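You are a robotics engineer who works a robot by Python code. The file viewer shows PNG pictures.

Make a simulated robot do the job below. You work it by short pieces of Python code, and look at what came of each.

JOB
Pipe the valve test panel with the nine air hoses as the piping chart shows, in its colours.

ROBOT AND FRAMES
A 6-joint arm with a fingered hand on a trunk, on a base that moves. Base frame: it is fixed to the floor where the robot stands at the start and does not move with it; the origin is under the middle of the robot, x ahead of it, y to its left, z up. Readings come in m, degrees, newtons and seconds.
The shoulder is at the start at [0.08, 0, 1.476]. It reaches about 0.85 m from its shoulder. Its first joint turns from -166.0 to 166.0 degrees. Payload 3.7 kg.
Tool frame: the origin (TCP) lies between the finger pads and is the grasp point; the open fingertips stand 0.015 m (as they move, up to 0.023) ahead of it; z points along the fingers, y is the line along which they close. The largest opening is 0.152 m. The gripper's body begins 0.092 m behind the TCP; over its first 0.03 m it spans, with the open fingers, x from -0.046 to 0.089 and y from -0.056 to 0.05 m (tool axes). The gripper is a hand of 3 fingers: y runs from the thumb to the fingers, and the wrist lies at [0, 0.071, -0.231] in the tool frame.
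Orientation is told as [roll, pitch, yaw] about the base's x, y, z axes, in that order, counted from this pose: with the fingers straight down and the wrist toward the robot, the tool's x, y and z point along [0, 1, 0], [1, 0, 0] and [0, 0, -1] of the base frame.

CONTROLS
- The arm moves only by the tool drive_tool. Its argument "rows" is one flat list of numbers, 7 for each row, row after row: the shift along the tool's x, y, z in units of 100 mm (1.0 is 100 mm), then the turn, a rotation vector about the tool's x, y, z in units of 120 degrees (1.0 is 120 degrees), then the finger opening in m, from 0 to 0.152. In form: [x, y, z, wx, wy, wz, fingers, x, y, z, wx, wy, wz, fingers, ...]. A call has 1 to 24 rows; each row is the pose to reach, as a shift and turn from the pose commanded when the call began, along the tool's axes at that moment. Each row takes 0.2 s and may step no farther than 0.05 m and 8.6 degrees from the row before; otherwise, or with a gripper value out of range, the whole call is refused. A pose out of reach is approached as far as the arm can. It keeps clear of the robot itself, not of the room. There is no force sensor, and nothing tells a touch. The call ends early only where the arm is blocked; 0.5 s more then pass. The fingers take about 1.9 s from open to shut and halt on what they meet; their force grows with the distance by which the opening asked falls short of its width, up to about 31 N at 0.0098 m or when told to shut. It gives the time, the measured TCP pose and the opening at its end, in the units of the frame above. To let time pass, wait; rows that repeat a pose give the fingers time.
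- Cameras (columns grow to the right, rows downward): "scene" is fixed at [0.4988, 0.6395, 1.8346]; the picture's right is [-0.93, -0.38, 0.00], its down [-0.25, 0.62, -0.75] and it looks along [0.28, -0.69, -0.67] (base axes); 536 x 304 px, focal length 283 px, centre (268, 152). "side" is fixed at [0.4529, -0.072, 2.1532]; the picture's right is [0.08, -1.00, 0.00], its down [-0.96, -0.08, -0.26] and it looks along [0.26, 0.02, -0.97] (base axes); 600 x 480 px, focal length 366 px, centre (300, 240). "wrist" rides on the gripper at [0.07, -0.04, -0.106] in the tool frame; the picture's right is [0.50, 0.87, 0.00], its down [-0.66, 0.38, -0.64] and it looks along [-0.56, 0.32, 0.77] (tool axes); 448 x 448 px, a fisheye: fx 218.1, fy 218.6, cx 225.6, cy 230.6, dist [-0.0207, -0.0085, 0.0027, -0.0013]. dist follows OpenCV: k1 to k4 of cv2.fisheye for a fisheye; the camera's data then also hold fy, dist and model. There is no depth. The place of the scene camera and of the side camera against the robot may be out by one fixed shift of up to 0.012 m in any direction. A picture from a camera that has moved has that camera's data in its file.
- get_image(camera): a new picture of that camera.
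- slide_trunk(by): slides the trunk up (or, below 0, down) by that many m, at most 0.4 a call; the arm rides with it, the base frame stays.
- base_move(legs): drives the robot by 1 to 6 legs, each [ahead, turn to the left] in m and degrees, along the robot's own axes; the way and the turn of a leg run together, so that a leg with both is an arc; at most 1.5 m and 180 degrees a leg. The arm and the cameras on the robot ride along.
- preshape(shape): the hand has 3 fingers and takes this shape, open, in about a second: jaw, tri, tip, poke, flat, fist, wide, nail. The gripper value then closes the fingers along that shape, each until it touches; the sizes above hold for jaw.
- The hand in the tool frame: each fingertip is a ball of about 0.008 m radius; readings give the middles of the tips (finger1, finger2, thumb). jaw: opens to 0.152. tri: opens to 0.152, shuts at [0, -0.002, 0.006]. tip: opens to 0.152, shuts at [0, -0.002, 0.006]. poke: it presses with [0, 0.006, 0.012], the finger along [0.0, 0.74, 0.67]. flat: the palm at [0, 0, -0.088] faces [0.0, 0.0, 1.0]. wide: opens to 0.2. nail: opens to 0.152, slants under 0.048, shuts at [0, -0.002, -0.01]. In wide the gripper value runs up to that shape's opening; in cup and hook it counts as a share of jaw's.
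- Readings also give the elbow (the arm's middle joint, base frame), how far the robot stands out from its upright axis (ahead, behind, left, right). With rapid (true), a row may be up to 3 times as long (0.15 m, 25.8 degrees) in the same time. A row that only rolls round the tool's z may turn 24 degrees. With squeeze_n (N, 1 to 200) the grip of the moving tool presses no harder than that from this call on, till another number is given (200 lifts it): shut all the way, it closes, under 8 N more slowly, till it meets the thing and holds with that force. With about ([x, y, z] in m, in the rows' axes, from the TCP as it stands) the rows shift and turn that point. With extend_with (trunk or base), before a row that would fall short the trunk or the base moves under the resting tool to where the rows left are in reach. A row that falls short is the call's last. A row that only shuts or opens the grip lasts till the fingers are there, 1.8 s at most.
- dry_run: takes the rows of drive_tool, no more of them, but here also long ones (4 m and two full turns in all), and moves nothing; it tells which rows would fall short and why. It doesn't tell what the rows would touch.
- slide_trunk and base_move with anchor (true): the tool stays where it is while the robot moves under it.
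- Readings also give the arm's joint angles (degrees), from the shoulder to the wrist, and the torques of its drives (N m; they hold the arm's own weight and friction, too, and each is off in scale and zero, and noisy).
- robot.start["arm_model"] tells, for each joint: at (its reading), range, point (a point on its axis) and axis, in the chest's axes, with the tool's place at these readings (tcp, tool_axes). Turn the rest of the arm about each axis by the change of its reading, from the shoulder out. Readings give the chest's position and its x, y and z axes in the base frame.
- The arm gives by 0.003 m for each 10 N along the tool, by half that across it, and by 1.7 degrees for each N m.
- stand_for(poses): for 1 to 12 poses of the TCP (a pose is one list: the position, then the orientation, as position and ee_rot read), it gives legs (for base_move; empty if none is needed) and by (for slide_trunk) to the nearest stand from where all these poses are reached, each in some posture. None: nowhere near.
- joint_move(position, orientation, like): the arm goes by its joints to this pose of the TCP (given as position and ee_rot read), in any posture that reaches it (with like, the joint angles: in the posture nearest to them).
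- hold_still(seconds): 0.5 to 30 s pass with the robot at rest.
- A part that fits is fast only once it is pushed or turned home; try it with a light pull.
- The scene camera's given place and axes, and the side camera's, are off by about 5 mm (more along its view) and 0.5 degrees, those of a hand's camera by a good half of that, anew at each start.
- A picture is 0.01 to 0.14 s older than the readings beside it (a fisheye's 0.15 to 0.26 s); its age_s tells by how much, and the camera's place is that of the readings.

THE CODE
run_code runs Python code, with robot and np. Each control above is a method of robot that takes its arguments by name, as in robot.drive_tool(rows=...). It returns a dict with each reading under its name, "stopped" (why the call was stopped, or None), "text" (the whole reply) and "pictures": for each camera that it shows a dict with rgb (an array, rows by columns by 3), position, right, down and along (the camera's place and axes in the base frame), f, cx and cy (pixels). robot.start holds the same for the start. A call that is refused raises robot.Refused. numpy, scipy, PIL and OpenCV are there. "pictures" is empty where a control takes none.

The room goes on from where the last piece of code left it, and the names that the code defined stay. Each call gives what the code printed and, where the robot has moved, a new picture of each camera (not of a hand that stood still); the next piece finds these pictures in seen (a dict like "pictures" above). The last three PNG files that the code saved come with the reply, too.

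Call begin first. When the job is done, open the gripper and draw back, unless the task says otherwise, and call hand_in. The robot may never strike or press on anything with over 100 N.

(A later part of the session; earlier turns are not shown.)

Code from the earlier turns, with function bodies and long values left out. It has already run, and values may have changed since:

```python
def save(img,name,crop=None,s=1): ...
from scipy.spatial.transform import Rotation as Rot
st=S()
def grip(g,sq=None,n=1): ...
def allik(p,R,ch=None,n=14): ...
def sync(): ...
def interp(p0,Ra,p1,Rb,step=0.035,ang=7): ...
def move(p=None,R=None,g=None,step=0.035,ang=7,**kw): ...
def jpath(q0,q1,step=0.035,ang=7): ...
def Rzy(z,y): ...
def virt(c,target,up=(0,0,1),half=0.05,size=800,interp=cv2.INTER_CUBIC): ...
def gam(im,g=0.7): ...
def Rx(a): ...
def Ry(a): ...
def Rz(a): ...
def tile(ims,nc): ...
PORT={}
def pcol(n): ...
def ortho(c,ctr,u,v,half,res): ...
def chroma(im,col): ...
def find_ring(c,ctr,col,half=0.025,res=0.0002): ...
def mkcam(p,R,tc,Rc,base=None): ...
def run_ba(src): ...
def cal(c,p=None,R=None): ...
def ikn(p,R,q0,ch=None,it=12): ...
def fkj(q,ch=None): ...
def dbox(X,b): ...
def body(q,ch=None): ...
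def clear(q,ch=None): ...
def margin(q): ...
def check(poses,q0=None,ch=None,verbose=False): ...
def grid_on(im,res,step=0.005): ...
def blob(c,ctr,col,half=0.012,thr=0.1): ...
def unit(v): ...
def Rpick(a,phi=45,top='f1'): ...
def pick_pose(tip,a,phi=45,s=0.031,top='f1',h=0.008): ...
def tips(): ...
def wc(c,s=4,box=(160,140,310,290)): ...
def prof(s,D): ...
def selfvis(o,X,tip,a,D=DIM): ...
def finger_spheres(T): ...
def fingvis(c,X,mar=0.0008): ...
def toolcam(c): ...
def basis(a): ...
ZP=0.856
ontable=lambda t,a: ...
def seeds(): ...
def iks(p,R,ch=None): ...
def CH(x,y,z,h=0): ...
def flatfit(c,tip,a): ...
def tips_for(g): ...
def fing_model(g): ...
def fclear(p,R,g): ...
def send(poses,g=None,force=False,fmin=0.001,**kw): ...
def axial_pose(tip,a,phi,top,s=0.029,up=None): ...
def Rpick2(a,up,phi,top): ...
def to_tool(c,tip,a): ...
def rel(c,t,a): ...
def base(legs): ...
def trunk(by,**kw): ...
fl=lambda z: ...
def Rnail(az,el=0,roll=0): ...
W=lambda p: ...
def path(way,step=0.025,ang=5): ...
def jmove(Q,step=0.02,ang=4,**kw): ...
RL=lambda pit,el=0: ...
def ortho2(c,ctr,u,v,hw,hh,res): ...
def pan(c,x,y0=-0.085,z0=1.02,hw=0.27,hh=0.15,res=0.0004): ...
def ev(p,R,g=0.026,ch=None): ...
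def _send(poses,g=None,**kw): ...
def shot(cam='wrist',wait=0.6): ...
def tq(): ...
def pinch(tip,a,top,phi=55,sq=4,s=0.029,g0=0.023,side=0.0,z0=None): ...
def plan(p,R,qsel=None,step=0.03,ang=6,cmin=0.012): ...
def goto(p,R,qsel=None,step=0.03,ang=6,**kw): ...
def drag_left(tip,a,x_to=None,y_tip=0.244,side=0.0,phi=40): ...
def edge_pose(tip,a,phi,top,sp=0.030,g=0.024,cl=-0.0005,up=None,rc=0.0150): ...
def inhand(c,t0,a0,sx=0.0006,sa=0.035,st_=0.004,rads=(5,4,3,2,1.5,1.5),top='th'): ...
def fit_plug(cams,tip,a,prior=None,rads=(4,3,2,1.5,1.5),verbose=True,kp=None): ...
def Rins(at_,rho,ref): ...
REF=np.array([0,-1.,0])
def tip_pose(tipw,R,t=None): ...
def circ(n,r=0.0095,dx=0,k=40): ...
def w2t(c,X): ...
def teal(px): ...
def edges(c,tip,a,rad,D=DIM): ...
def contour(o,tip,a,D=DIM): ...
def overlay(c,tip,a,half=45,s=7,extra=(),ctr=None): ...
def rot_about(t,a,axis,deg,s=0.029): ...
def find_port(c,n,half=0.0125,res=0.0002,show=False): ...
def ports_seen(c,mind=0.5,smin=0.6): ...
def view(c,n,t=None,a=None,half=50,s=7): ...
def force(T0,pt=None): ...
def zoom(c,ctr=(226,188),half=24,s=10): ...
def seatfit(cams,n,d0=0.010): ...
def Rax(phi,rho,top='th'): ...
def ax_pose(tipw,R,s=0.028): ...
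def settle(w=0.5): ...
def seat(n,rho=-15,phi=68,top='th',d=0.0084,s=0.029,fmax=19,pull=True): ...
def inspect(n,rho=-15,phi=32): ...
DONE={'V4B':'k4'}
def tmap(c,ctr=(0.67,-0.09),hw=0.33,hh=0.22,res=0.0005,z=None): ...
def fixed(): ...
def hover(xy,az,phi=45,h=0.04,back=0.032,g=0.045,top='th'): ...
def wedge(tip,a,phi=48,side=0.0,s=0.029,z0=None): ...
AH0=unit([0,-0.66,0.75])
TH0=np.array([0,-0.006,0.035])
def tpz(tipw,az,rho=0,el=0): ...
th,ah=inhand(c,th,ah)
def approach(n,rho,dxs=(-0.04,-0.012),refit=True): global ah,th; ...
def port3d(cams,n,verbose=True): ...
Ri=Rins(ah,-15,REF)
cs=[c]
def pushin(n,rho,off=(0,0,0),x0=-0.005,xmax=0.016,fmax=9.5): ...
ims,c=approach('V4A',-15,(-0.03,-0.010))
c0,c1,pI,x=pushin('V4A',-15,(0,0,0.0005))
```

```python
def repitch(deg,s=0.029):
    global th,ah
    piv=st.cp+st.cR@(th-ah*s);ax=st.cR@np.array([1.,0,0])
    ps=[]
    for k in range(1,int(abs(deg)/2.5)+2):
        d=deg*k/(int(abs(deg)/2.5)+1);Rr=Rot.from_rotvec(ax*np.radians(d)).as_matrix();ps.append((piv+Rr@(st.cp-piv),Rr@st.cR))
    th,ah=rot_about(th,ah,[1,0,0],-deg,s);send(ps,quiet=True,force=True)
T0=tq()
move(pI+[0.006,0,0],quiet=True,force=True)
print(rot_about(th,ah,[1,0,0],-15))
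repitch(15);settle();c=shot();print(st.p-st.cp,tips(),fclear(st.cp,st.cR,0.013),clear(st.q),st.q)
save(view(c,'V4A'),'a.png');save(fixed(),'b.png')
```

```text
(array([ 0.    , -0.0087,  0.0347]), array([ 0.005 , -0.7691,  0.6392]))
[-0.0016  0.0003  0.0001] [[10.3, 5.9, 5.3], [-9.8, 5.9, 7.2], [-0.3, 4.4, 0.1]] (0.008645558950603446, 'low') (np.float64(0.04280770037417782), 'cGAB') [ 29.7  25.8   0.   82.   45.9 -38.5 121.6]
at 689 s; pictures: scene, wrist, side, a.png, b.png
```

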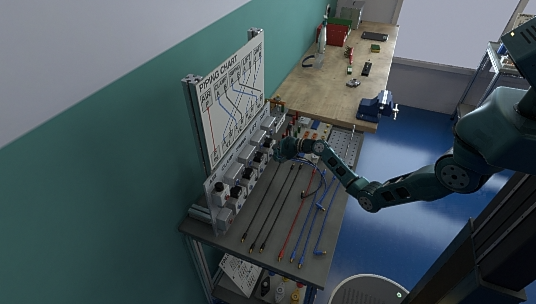

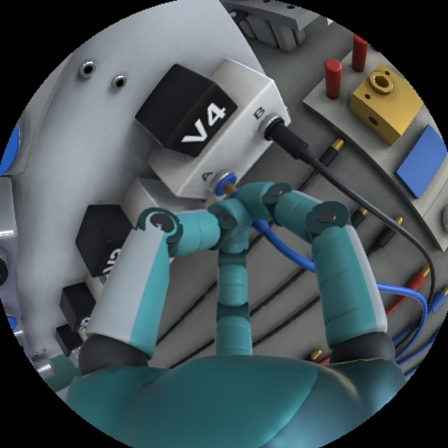

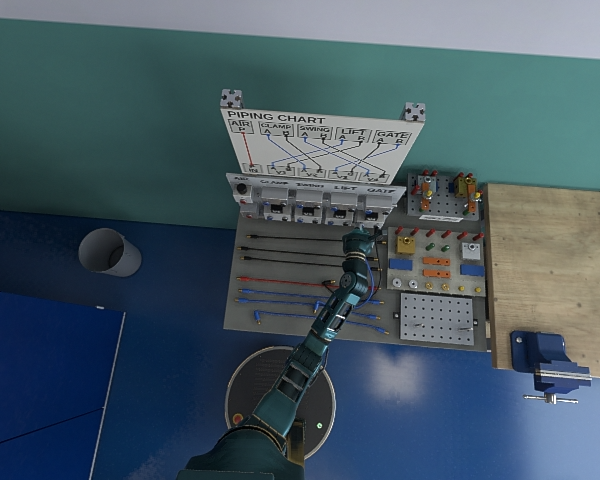

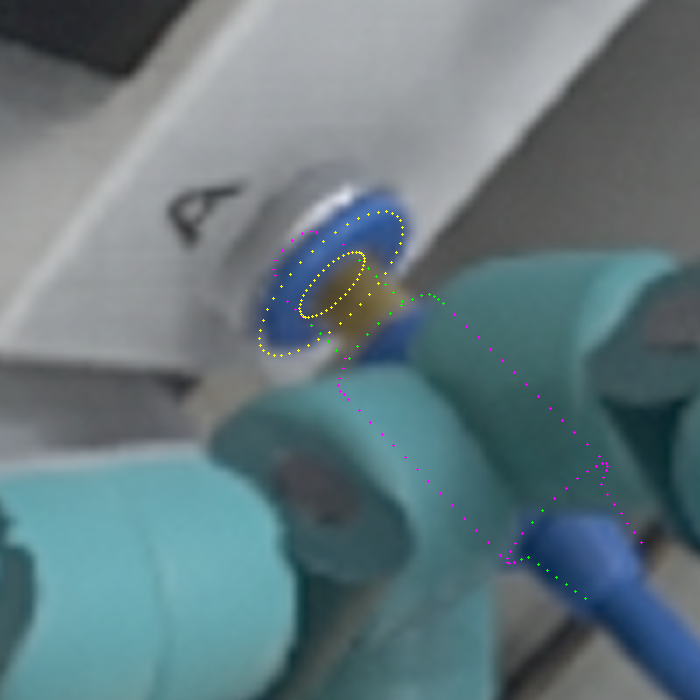

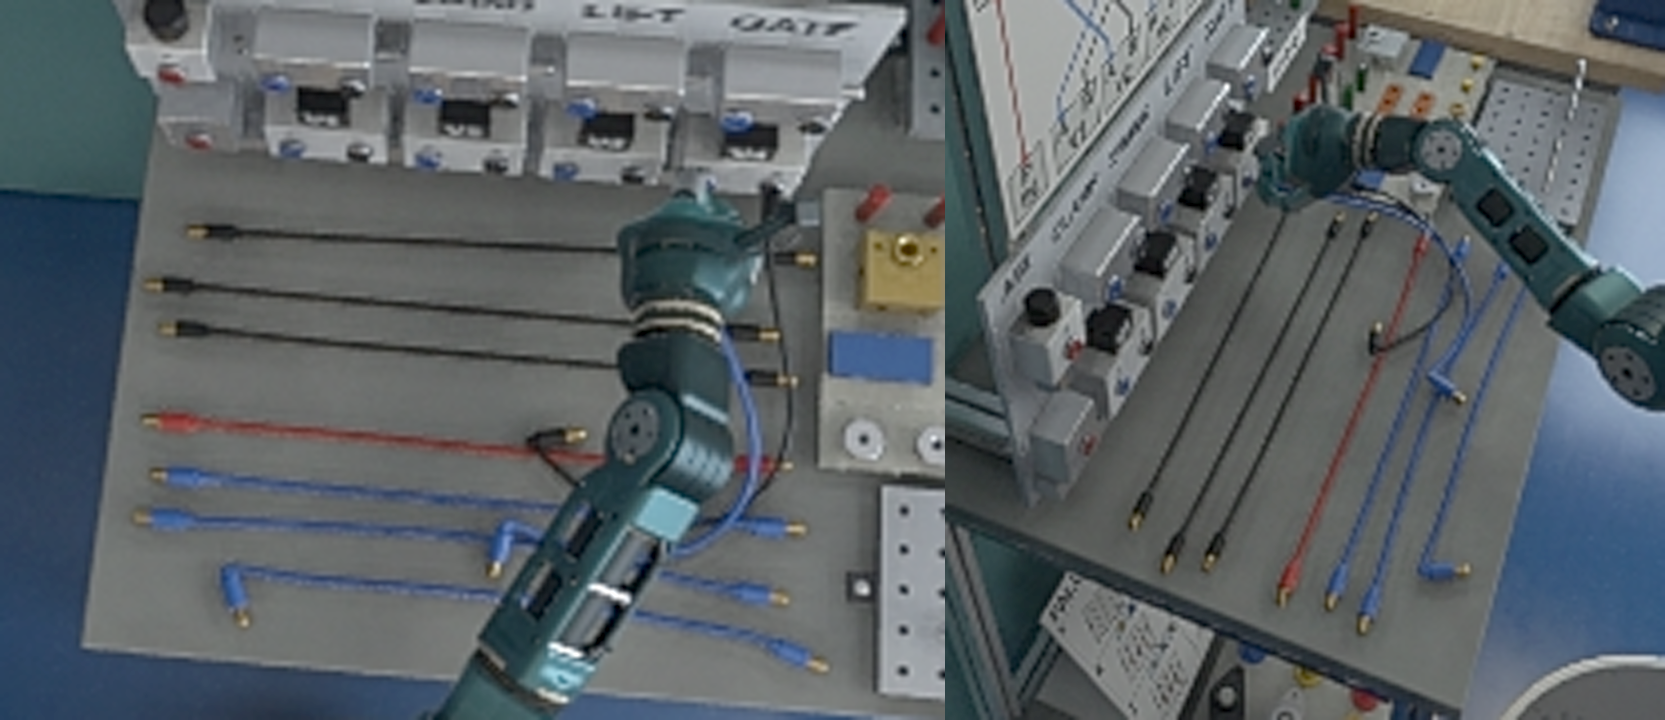

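```python
def pushmore(n,fmax=10,steps=6,T0=None):
    p=st.cp.copy();st.alpha=0;T0=tq() if T0 is None else T0;d0=st.p-st.cp;log=[]
    for k in range(1,steps+1):
        move(p+[0.002*k,0,0],quiet=True,force=True);settle();F=force(T0);log.append((2*k,round(float((st.p+st.R@th-PORT[n])[0])*1000,1),F.round(1).tolist()))
        if -F[0]>fmax: break
    for l in log: print(l)
    return T0
T0=pushmore('V4A',9);c=shot(wait=0);print(tips());save(view(c,'V4A'),'a.png')
```

```text
(2, 4.5, [-4.9, 0.6, 1.9])
(4, 4.3, [-6.2, 0.1, 1.6])
(6, 11.1, [1.0, -1.3, 3.2])
(8, 13.3, [1.5, -1.4, 2.6])
(10, 16.0, [1.2, -1.3, 2.6])
(12, 16.5, [0.6, -1.1, 3.0])
[[9.3, 4.6, 4.9], [-9.5, 4.9, 6.4], [-0.3, 4.4, 0.1]]
at 695 s; pictures: scene, wrist, side, a.png
```

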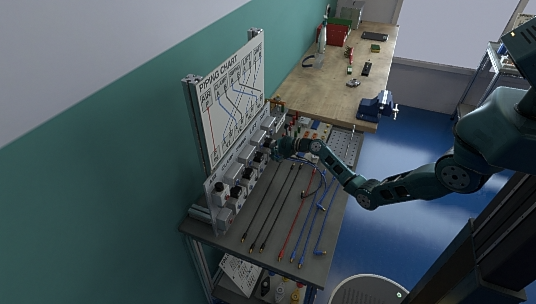

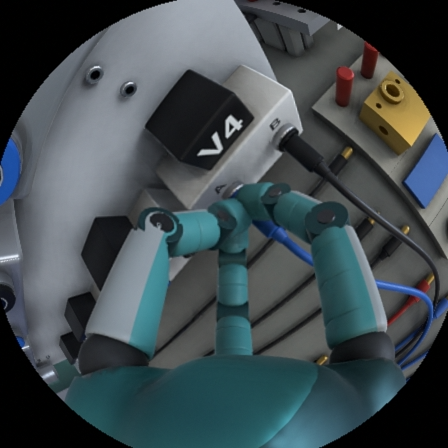

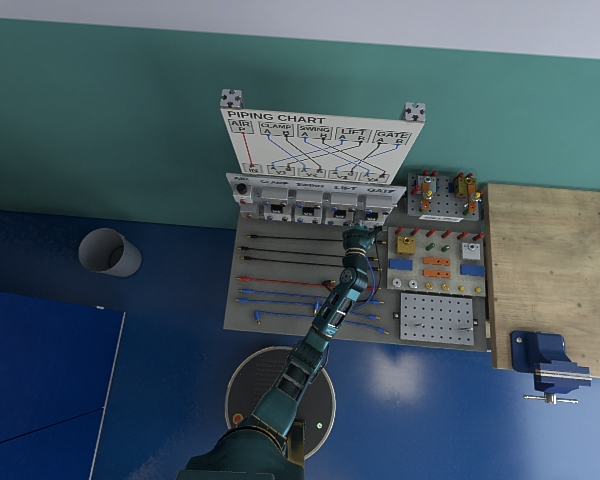

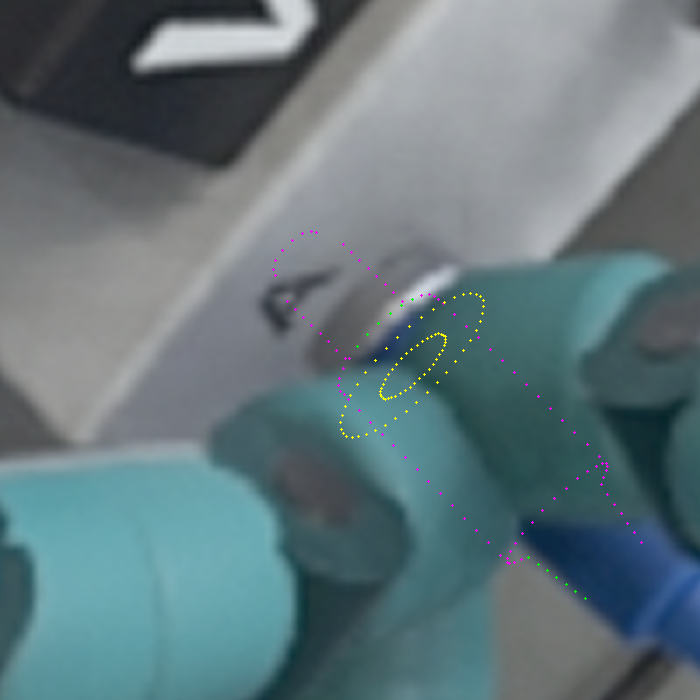

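```python
grip(0.035,n=4);settle();st.alpha=0.3
move(st.cp+[-0.010,0,0.002],quiet=True,force=True)
im,c=inspect('V4A')
t,a_=seatfit([c],'V4A',0.007);print((t-PORT['V4A'])*1000)
save(np.hstack([im,overlay(c,t,a_,half=36,s=6)]),'a.png')
```

```text
fit tip [ 0.8514 -0.2516  0.9454] a [0.9987 0.0497 0.0072] n 78 rms 0.25 bias [-0.33  0.3 ]
[ 2.765  -0.826   0.1681]
at 700 s; pictures: scene, wrist, side, a.png
```

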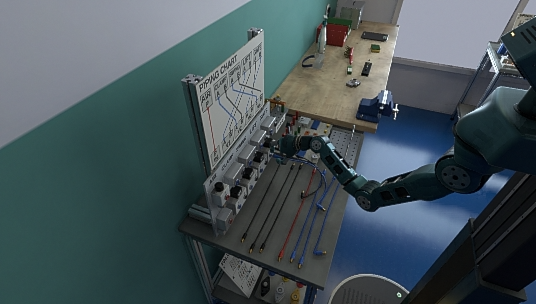

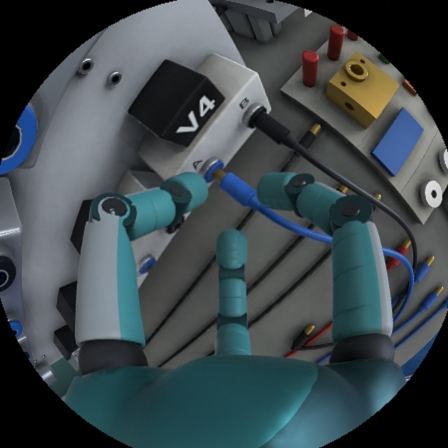

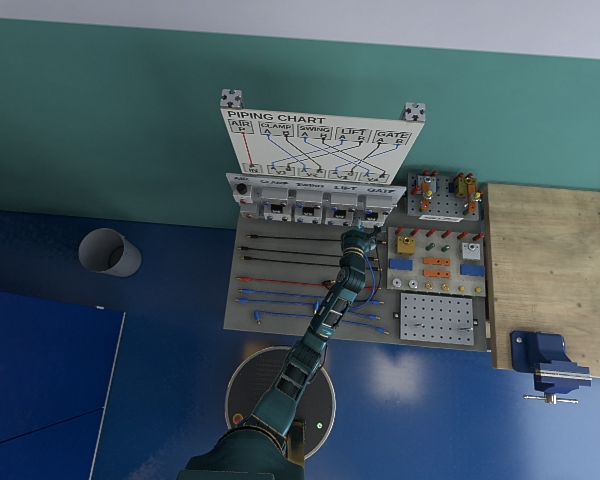

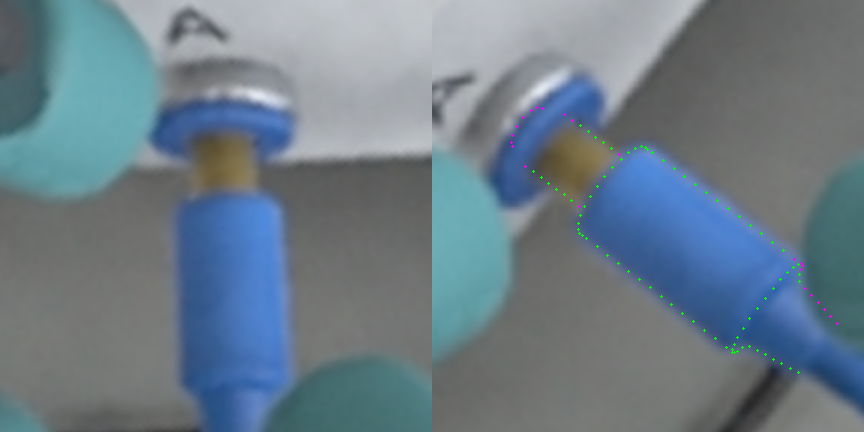

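```python
def seat(n,rho=-15,phi=68,top='th',d=0.0084,s=0.029,fmax=19,pull=True,az=0):
    R=Rax(phi,rho,top);p=ax_pose(PORT[n]+[d,0,0],R,s);st.alpha=0.3
    if abs(st.g-0.03)>0.004: grip(0.03,n=4)
    up=Rx(rho)@[0,0,1]
    move(p+[-0.004,0,0]+up*0.006,R,step=0.012,ang=5,quiet=True);move(p+[-0.002,0,0]+up*0.001,quiet=True);move(p,quiet=True);c=shot()
    tp,ap=to_tool(c,PORT[n]+[d,0,0],np.array([1.,0,0]))
    t,a=fit_plug([toolcam(c)],tp,ap,prior=lambda t,a:np.r_[(t-tp)/0.001,(a-ap)/0.02],rads=(2.5,2,1.5),verbose=False);dd=st.cR@(t-tp);print('plug vs expected',(dd*1000).round(1))
    im0=overlay(toolcam(c),t,a,half=36,s=6)
    st.alpha=0
    if np.linalg.norm(dd[1:])>0.0008: move(p+np.clip(dd,-0.002,0.002)*[0,1,1],quiet=True,force=True)
    grip(0.0,sq=30);settle();T0=tq();p0=st.cp.copy();x0=(st.p[0]+st.cp[0])/2;print('gripped',st.r['grip_width'],tips());log=[];trav=0.0132-d
    for dx in np.arange(0.003,trav+0.0155,0.002):
        move(p0+[dx,0,0],quiet=True,force=True);settle();F=force(T0);x=st.p[0]-x0;log.append((round(dx*1000),float(round(x*1000,1)),float(round(-F[0],1)),F[1:].round(1).tolist()))
        if -F[0]>fmax or (x>trav and -F[0]>14): break
    print('push (cmd,moved,N)',log);c1=shot(wait=0)
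    back=min(x,trav+0.002);move(p0+[back,0,0],quiet=True,force=True);settle();xa=st.p[0]-x0
    if pull:
        move(p0+[back-0.003,0,0],quiet=True,force=True);settle();print('light pull: moved',round((st.p[0]-x0-xa)*1000,1),'N',round(force(T0)[0],1));move(p0+[back,0,0],quiet=True,force=True)
    print('net travel',round(xa*1000,1),tips())
    grip(0.04,n=4);settle();st.alpha=0.3
    return im0
im0=seat('V4A',d=0.003)
im,c=inspect('V4A')
t,a_=seatfit([c],'V4A',0.012);print((t-PORT['V4A'])*1000)
save(np.hstack([im0,im,overlay(c,t,a_,half=36,s=6)]),'a.png')
```

```text
plug vs expected [ 0.5 -0.7 -0.3]
gripped 0.0121 [[10.4, 7.2, 4.5], [-8.3, 4.9, 4.9], [0.9, -10.7, 5.0]]
push (cmd,moved,N) [(3, 1.4, 6.9, [0.9, 1.5]), (5, 2.0, 8.1, [1.1, 1.3]), (7, 4.1, 7.9, [0.7, 1.0]), (9, 4.8, 10.5, [0.8, 1.4]), (11, 3.9, 12.4, [1.4, 1.9]), (13, 6.9, 14.7, [1.3, 1.5]), (15, 10.2, 12.9, [1.1, 0.8]), (17, 11.2, 14.0, [1.1, 1.1])]
light pull: moved 0.3 N -0.8
net travel 10.6 [[11.1, 7.1, 4.4], [-8.3, 4.9, 4.9], [0.1, -10.8, 4.6]]
fit tip [ 0.8609 -0.2521  0.9453] a [0.9988 0.0178 0.0463] n 78 rms 0.27 bias [0.   0.27]
[12.2542 -1.264   0.1301]
at 725 s; pictures: scene, wrist, side, a.png
```

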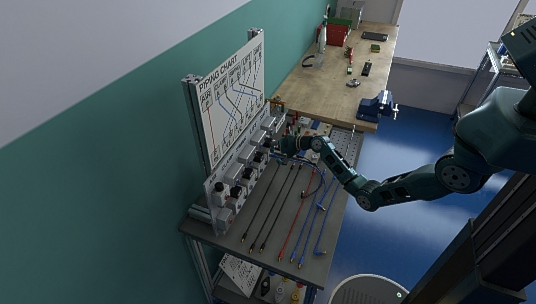

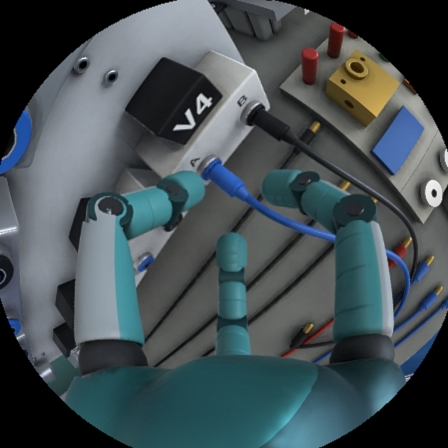

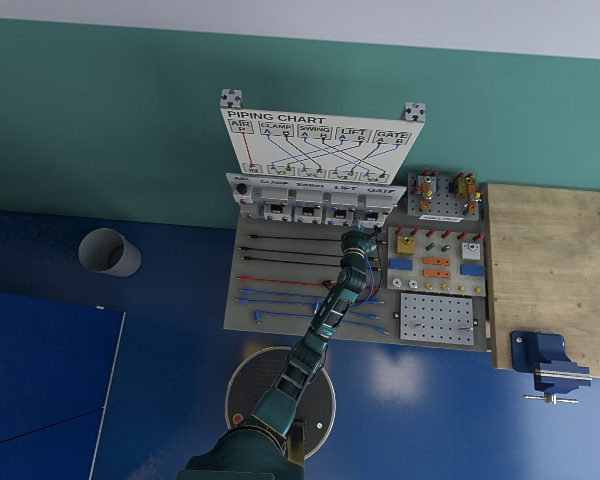

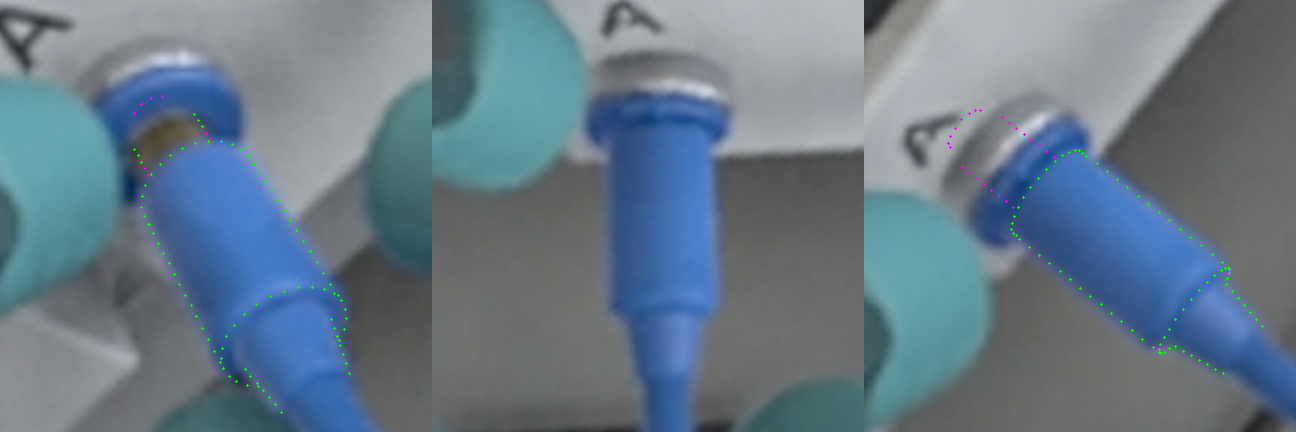

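```python
t,a_=seatfit([c],'V4B',0.012);print('V4B',(t-PORT['V4B'])*1000)
im0=seat('V4A',d=0.0122,fmax=21)
im,c=inspect('V4A')
t,a_=seatfit([c],'V4A',0.012);print((t-PORT['V4A'])*1000)
t2,a2=seatfit([c],'V4B',0.012);print('V4B',(t2-PORT['V4B'])*1000)
save(np.hstack([im,gam(virt(c,PORT['V4B']-[0.012,0,0],up=(1,0,0),half=0.028,size=432)['rgb'])]),'a.png')
```

```text
fit tip [ 0.865  -0.3037  0.9454] a [0.9994 0.0333 0.0055] n 62 rms 0.34 bias [ 0.   -0.09]
V4B [16.3706 -0.9025  0.1807]
plug vs expected [ 0.2 -0.9 -0. ]
gripped 0.0103 [[9.7, 6.0, 6.0], [-11.1, 6.4, 6.2], [-0.2, -12.9, 5.0]]
push (cmd,moved,N) [(3, 0.7, 4.4, [0.9, -0.7]), (5, 1.0, 8.0, [1.0, 0.6]), (7, 1.6, 11.6, [1.9, -0.4]), (9, 1.9, 14.2, [1.3, -0.5])]
light pull: moved -0.2 N 1.1
net travel 1.3 [[10.2, 6.0, 4.8], [-9.7, 6.0, 5.1], [0.4, -13.4, 5.3]]
fit tip [ 0.8606 -0.2513  0.9454] a [0.999  0.0056 0.0445] n 78 rms 0.27 bias [0.  0.3]
[11.9848 -0.5034  0.1761]
fit tip [ 0.8646 -0.3033  0.9453] a [0.9998 0.0175 0.0065] n 64 rms 0.34 bias [ 0.   -0.08]
V4B [15.9836 -0.5298  0.0903]
at 745 s; pictures: scene, wrist, side, a.png
```

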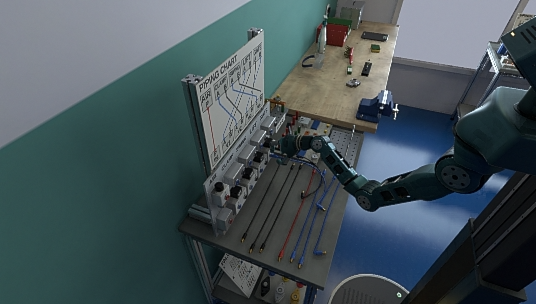

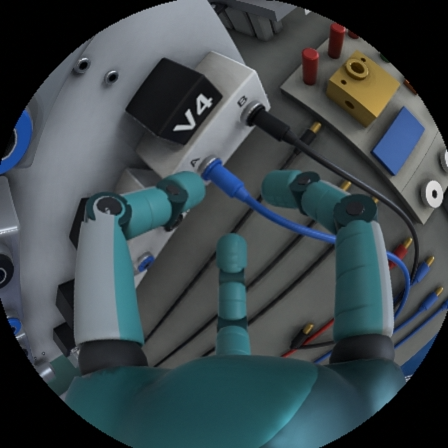

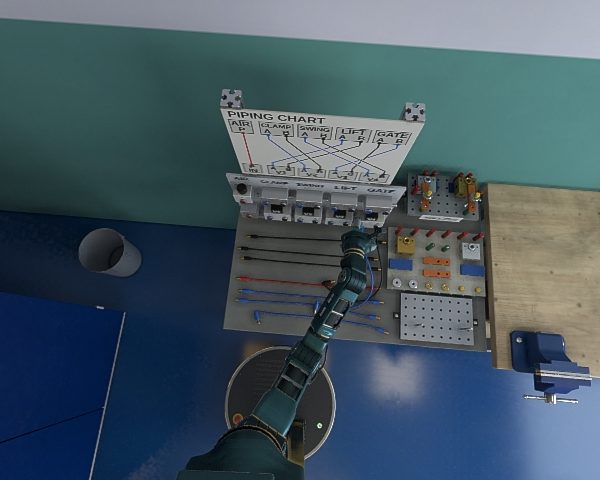

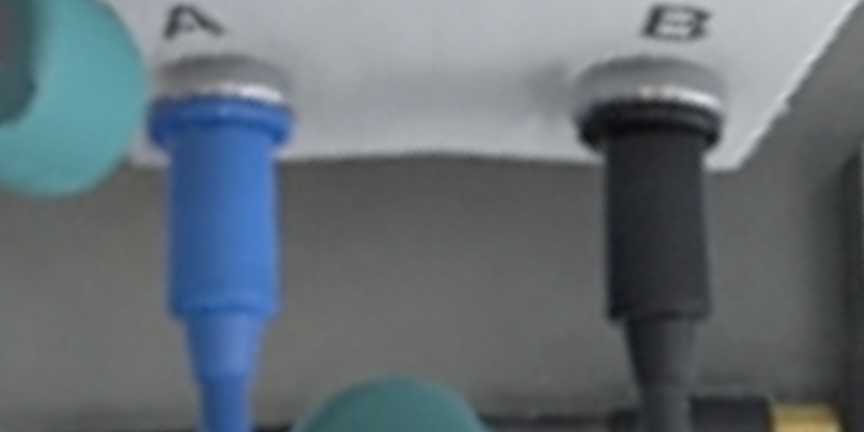

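```python
DONE['V4A']='b3'
def retreat(z=1.06,x=0.74):
    st.alpha=0.3;p=st.cp.copy()
    send(path([([p[0]-0.02,p[1],p[2]+0.02],st.cR),([min(x,p[0]-0.03),p[1],max(z,p[2]+0.03)],st.cR)],0.025,5),quiet=True)
retreat()
c,a=hover([0.7245,0.163],90)
tip,a=flatfit(c,[0.7245,0.163,ZP],a)
save(overlay(c,tip,a),'a.png');save(fixed(),'b.png')
```

```text
q [ 10.3  39.7   0.   37.5  83.  -98.3  76.3]
fit tip [0.7242 0.1642 0.856 ] a [-0.0008  1.      0.    ] n 80 rms 0.21 bias [ 0.02 -0.18]
at 752 s; pictures: scene, wrist, side, a.png, b.png
```

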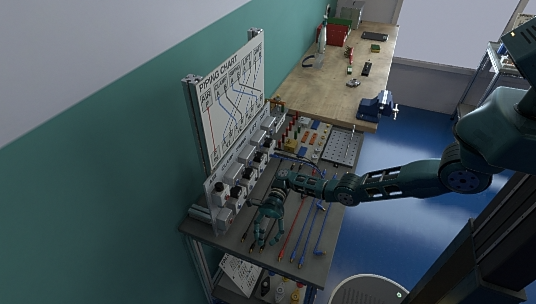

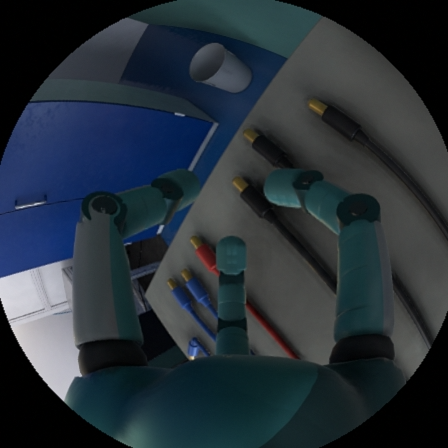

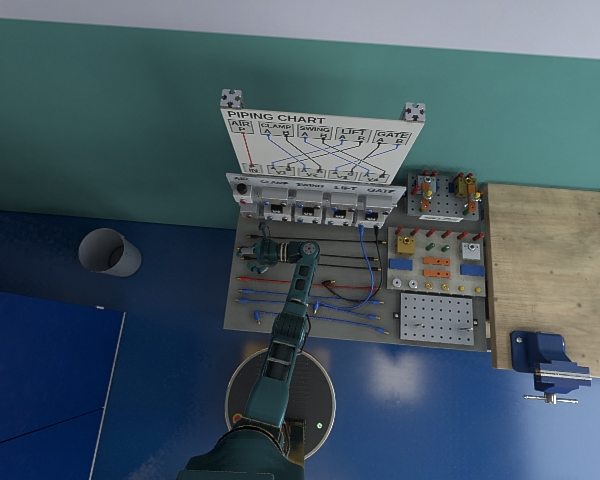

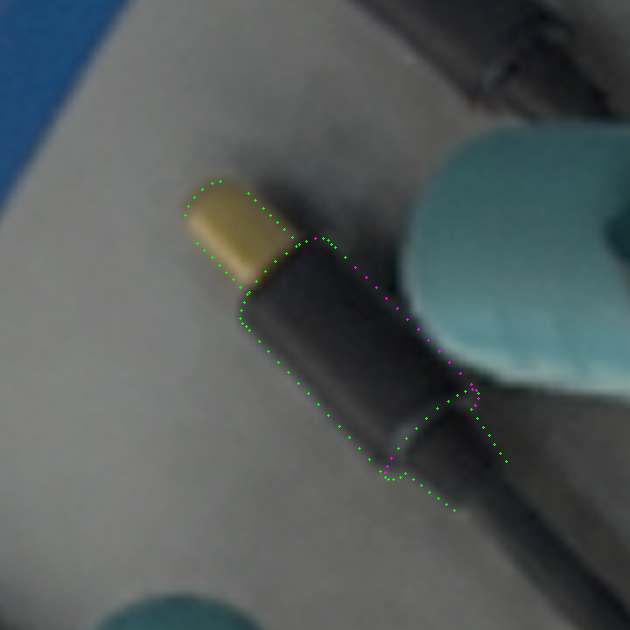

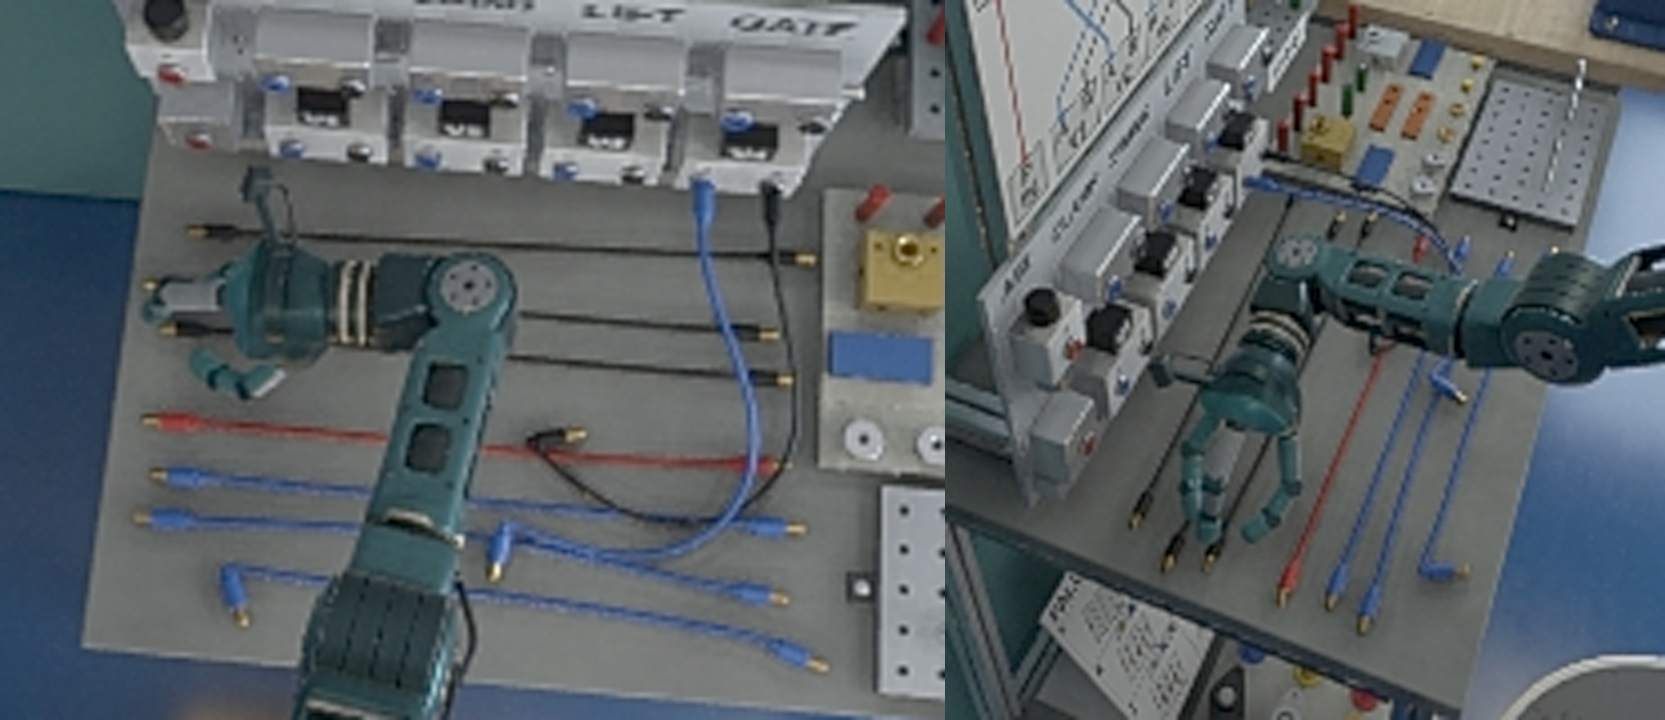

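```python
def take(tip,a,side=0.0,phi=48,**kw):
    global th,ah
    c0,c,t0,a0=wedge(tip,a,side=side,phi=phi,**kw)
    th,ah=inhand(c,TH0,AH0);print(rel(c,th,ah))
    return np.hstack([overlay(toolcam(c0),t0,a0,half=40,s=6,ctr=(228,196)),overlay(toolcam(c),th,ah,half=40,s=6,ctr=(228,196))])
save(take(tip,a,side=0.001),'a.png')
```

```text
fit tip [0.7248 0.1637 0.856 ] a [ 0.0032  1.     -0.    ] n 64 rms 0.23 bias [ 0.08 -0.35]
  down 0.003 2.1 [ 0.8  0.   0.2 -0.1]
  down 0.0 5.5 [ 0.2 -0.2  0.1 -0.1]
  down -0.0015 4.5 [ 0.2 -0.1  0.  -0.1]
DEVIATION [-0.0045  0.0012  0.0114] [-0.2399 -0.0212  0.2246] clock: 758.5
position: [0.7193, 0.1371, 0.8781]
ee_rot: [0.0, 47.7, -89.6]
grip_width: 0.0238
shape: tri
fingertips: [[0.0171, 0.0102, 0.0067], [-0.017, 0.0108, 0.0061], [-0.0004, -0.0198, 0.0059]]
joint angles: [10.2, 48.3, 0.0, 12.6, 83.1, -97.6, 60.3]
joint torques: [2.51, 12.85, 1.57, 6.66, 1.2, -0.28, 0.17]
elbow: [0.5152, -0.0471, 1.1402]
out of reach, approached as far as the arm can: row 1 (row 1: the arm is stretched; short by 0.003 m and 0.0 degrees)
joints allow a turn about the tool's z of: [0.0, 0.0]
trunk travel left (down, up): [-0.701, 0.139]
robot x, y, heading: [0.1576, -0.0001, 0.9]
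stands out: [0.658, 0.268, 0.304, 0.304]
chest position: [0.1588, 0.0005, 1.3402]
chest axes: [[1.0, 0.0081, 0.0], [-0.0081, 1.0, 0.0], [0.0, 0.0, 1.0]]
Traceback (most recent call last):
  File "code5", line 27, in move
    return send(interp(st.cp,st.cR,p,R,step,ang),g,**kw)
  File "code33", line 21, in send
    return _send(poses,g,**kw)
  File "code61", line 5, in _send
    r=__send(poses,g,**kw)
  File "code5", line 18, in send
    print('DEVIATION',dp,da,r['text']); sync(); raise RuntimeError('move fell short')
                                                ^^^^^^^^^^^^^^^^^^^^^^^^^^^^^^^^^^^^^
RuntimeError: move fell short
at 759 s; pictures: scene, wrist, side
```

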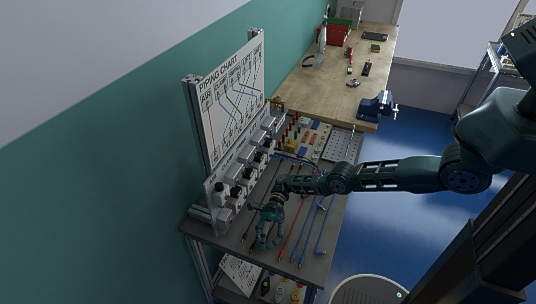

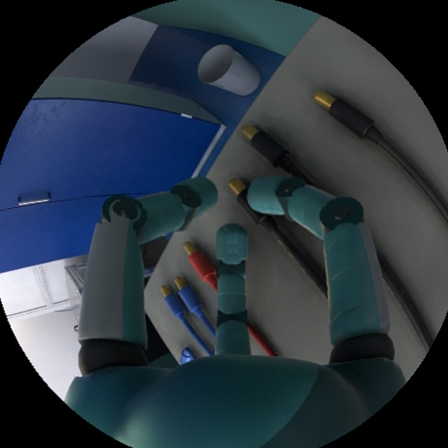

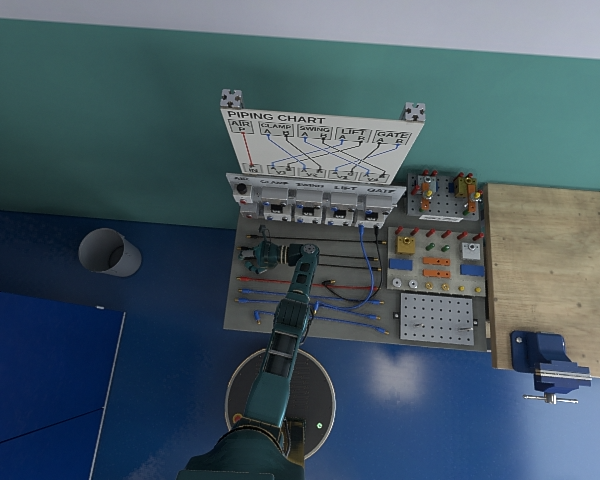

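```python
st.alpha=0.3
move(st.cp+[0,0,0.04],quiet=True,force=True)
trunk(-0.08,anchor=True)
c,a=hover(tip[:2],90)
tip,a=flatfit(c,tip,a)
save(take(tip,a,side=0.001),'a.png')
```

```text
trunk [0.1586, 0.0014, 1.2597] p [0.7198 0.1352 0.9188]
q [  10.    35.8    0.    62.7   86.5 -100.    97.9]
fit tip [0.7252 0.1632 0.856 ] a [-0.0049  1.     -0.    ] n 84 rms 0.23 bias [ 0.04 -0.25]
fit tip [0.7249 0.164  0.856 ] a [-0.0032  1.     -0.    ] n 65 rms 0.22 bias [ 0.02 -0.27]
  down 0.003 0.1 [-0.3 -0.1 -0.1 -0.1]
  down 0.0 1.3 [-1.2 -0.9 -0.6 -0.1]
  down -0.0015 2.6 [-1.9 -1.4 -1.  -0.1]
fit tip [ 0.0011 -0.0075  0.0287] a [ 0.0219 -0.6687  0.7432] n 69 rms 0.23 bias [ 0.09 -0.02]
pinched 0.0046 [[12.0, 6.7, 5.2], [-12.5, 8.0, 5.9], [-0.2, -5.8, 6.2]]
squeezed 0.0036 [[10.2, 5.7, 5.3], [-9.8, 6.0, 4.8], [0.0, 1.9, 1.4]]
lifted 0.0035 [[10.2, 5.7, 5.3], [-9.8, 6.0, 4.8], [0.4, 2.2, 0.9]]
fit tip [-0.0008 -0.0053  0.0308] a [-0.0231 -0.6894  0.724 ] n 22 rms 0.15 bias [-0.29  0.01]
[(np.float64(26.3), np.float64(14.2), [10.4, -7.1, -6.5]), (np.float64(26.4), np.float64(13.7), [-9.6, -6.9, -6.9]), (np.float64(26.8), np.float64(15.2), [0.6, -11.0, -10.5])]
at 777 s; pictures: scene, wrist, side, a.png
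```

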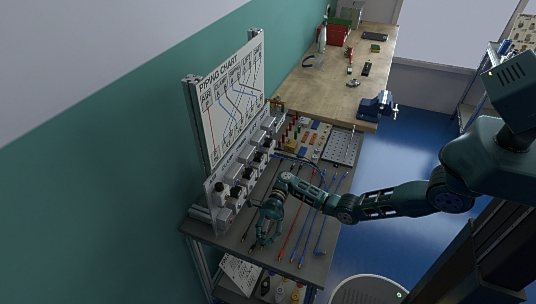

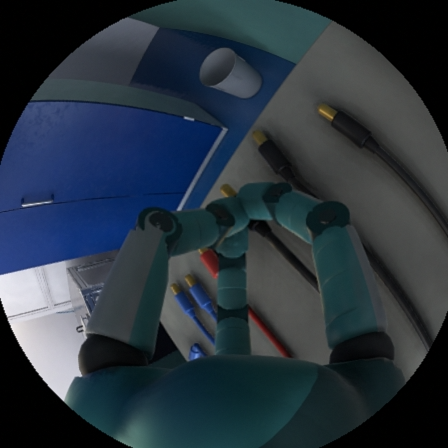

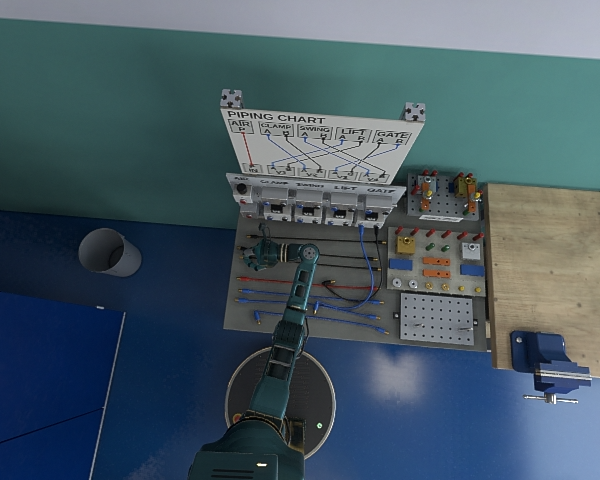

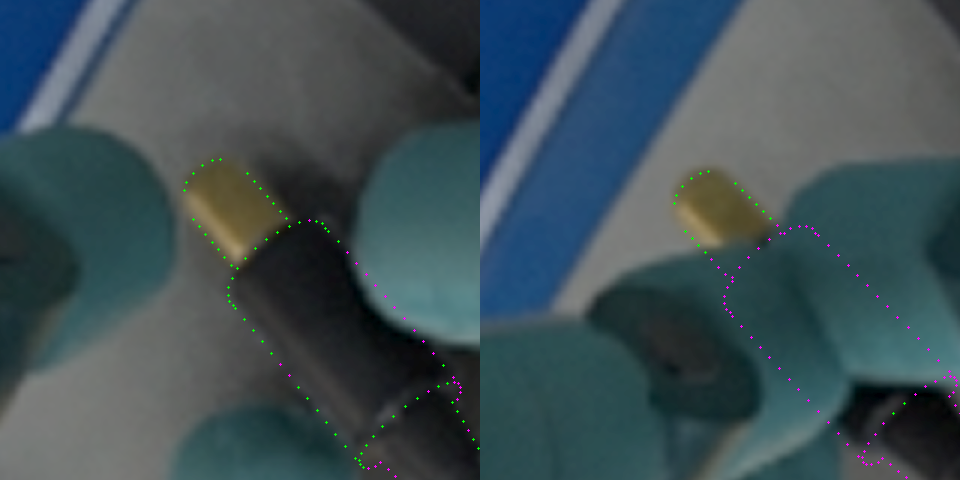

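```python
def trunk_to(z,**kw):
    d=z-st.r['chest position'][2]
    if abs(d)>0.008: trunk(float(d),**kw)
def tipw(): return st.cp+st.cR@th
t0=tipw();st.alpha=0.3
send(path([tpz([t0[0]-0.01,0.14,0.97],88),tpz([0.69,0.11,1.06],70)],0.02,4),quiet=True)
trunk_to(1.44);z=tipw()[2];print(z)
w=[tpz([0.70,0.06,z+0.02],45,-5),tpz([0.735,0.02,z+0.02],20,-10)];print(check(path(w)))
send(path(w,0.02,4));save(fixed(),'a.png')
trunk_to(1.34)
send(path([tpz([0.78,-0.15,1.08],5,-15)],0.02,4));c=shot();save(fixed(),'b.png');print(tips())
th,ah=inhand(c,*rot_about(th,ah,[1,0,0],8))
```

```text
trunk [0.1593, 0.0, 1.4408] p [0.6785 0.0832 1.2572]
1.2408297467285496
{'ok': np.True_, 'margin': np.float64(3.4), 'clear': (np.float64(0.149), 'chart'), 'jstep': np.float64(6.8), 'q': array([ 11. ,  20.8,   0. , 143.6,  31. , -77.9, 162. ])}
t 785.5 p [0.7041 0.0132 1.2795] dp(mm) [-1.4  0.5  0.3] da [ 0.2  0.2 -0.2] q [ 11.3  21.1   0.  143.5  31.1 -78.1 162.4] w 0.0035
trunk [0.1594, 0.0012, 1.3397] p [0.7054 0.0107 1.1797]
t 791.3 p [ 0.748  -0.1484  1.0977] dp(mm) [-1.5 -0.6 -0.3] da [-0.2 -0.3  0.1] q [ 26.6  15.2   0.  123.7  37.9 -56.6 140.8] w 0.0035
[[10.2, 5.7, 5.3], [-9.8, 6.0, 4.8], [0.0, 3.1, 1.3]]
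fit tip [-0.0017 -0.0097  0.0277] a [-0.0543 -0.8774  0.4767] n 35 rms 0.21 bias [-0.32 -0.06]
at 792 s; pictures: scene, wrist, side, a.png, b.png
```

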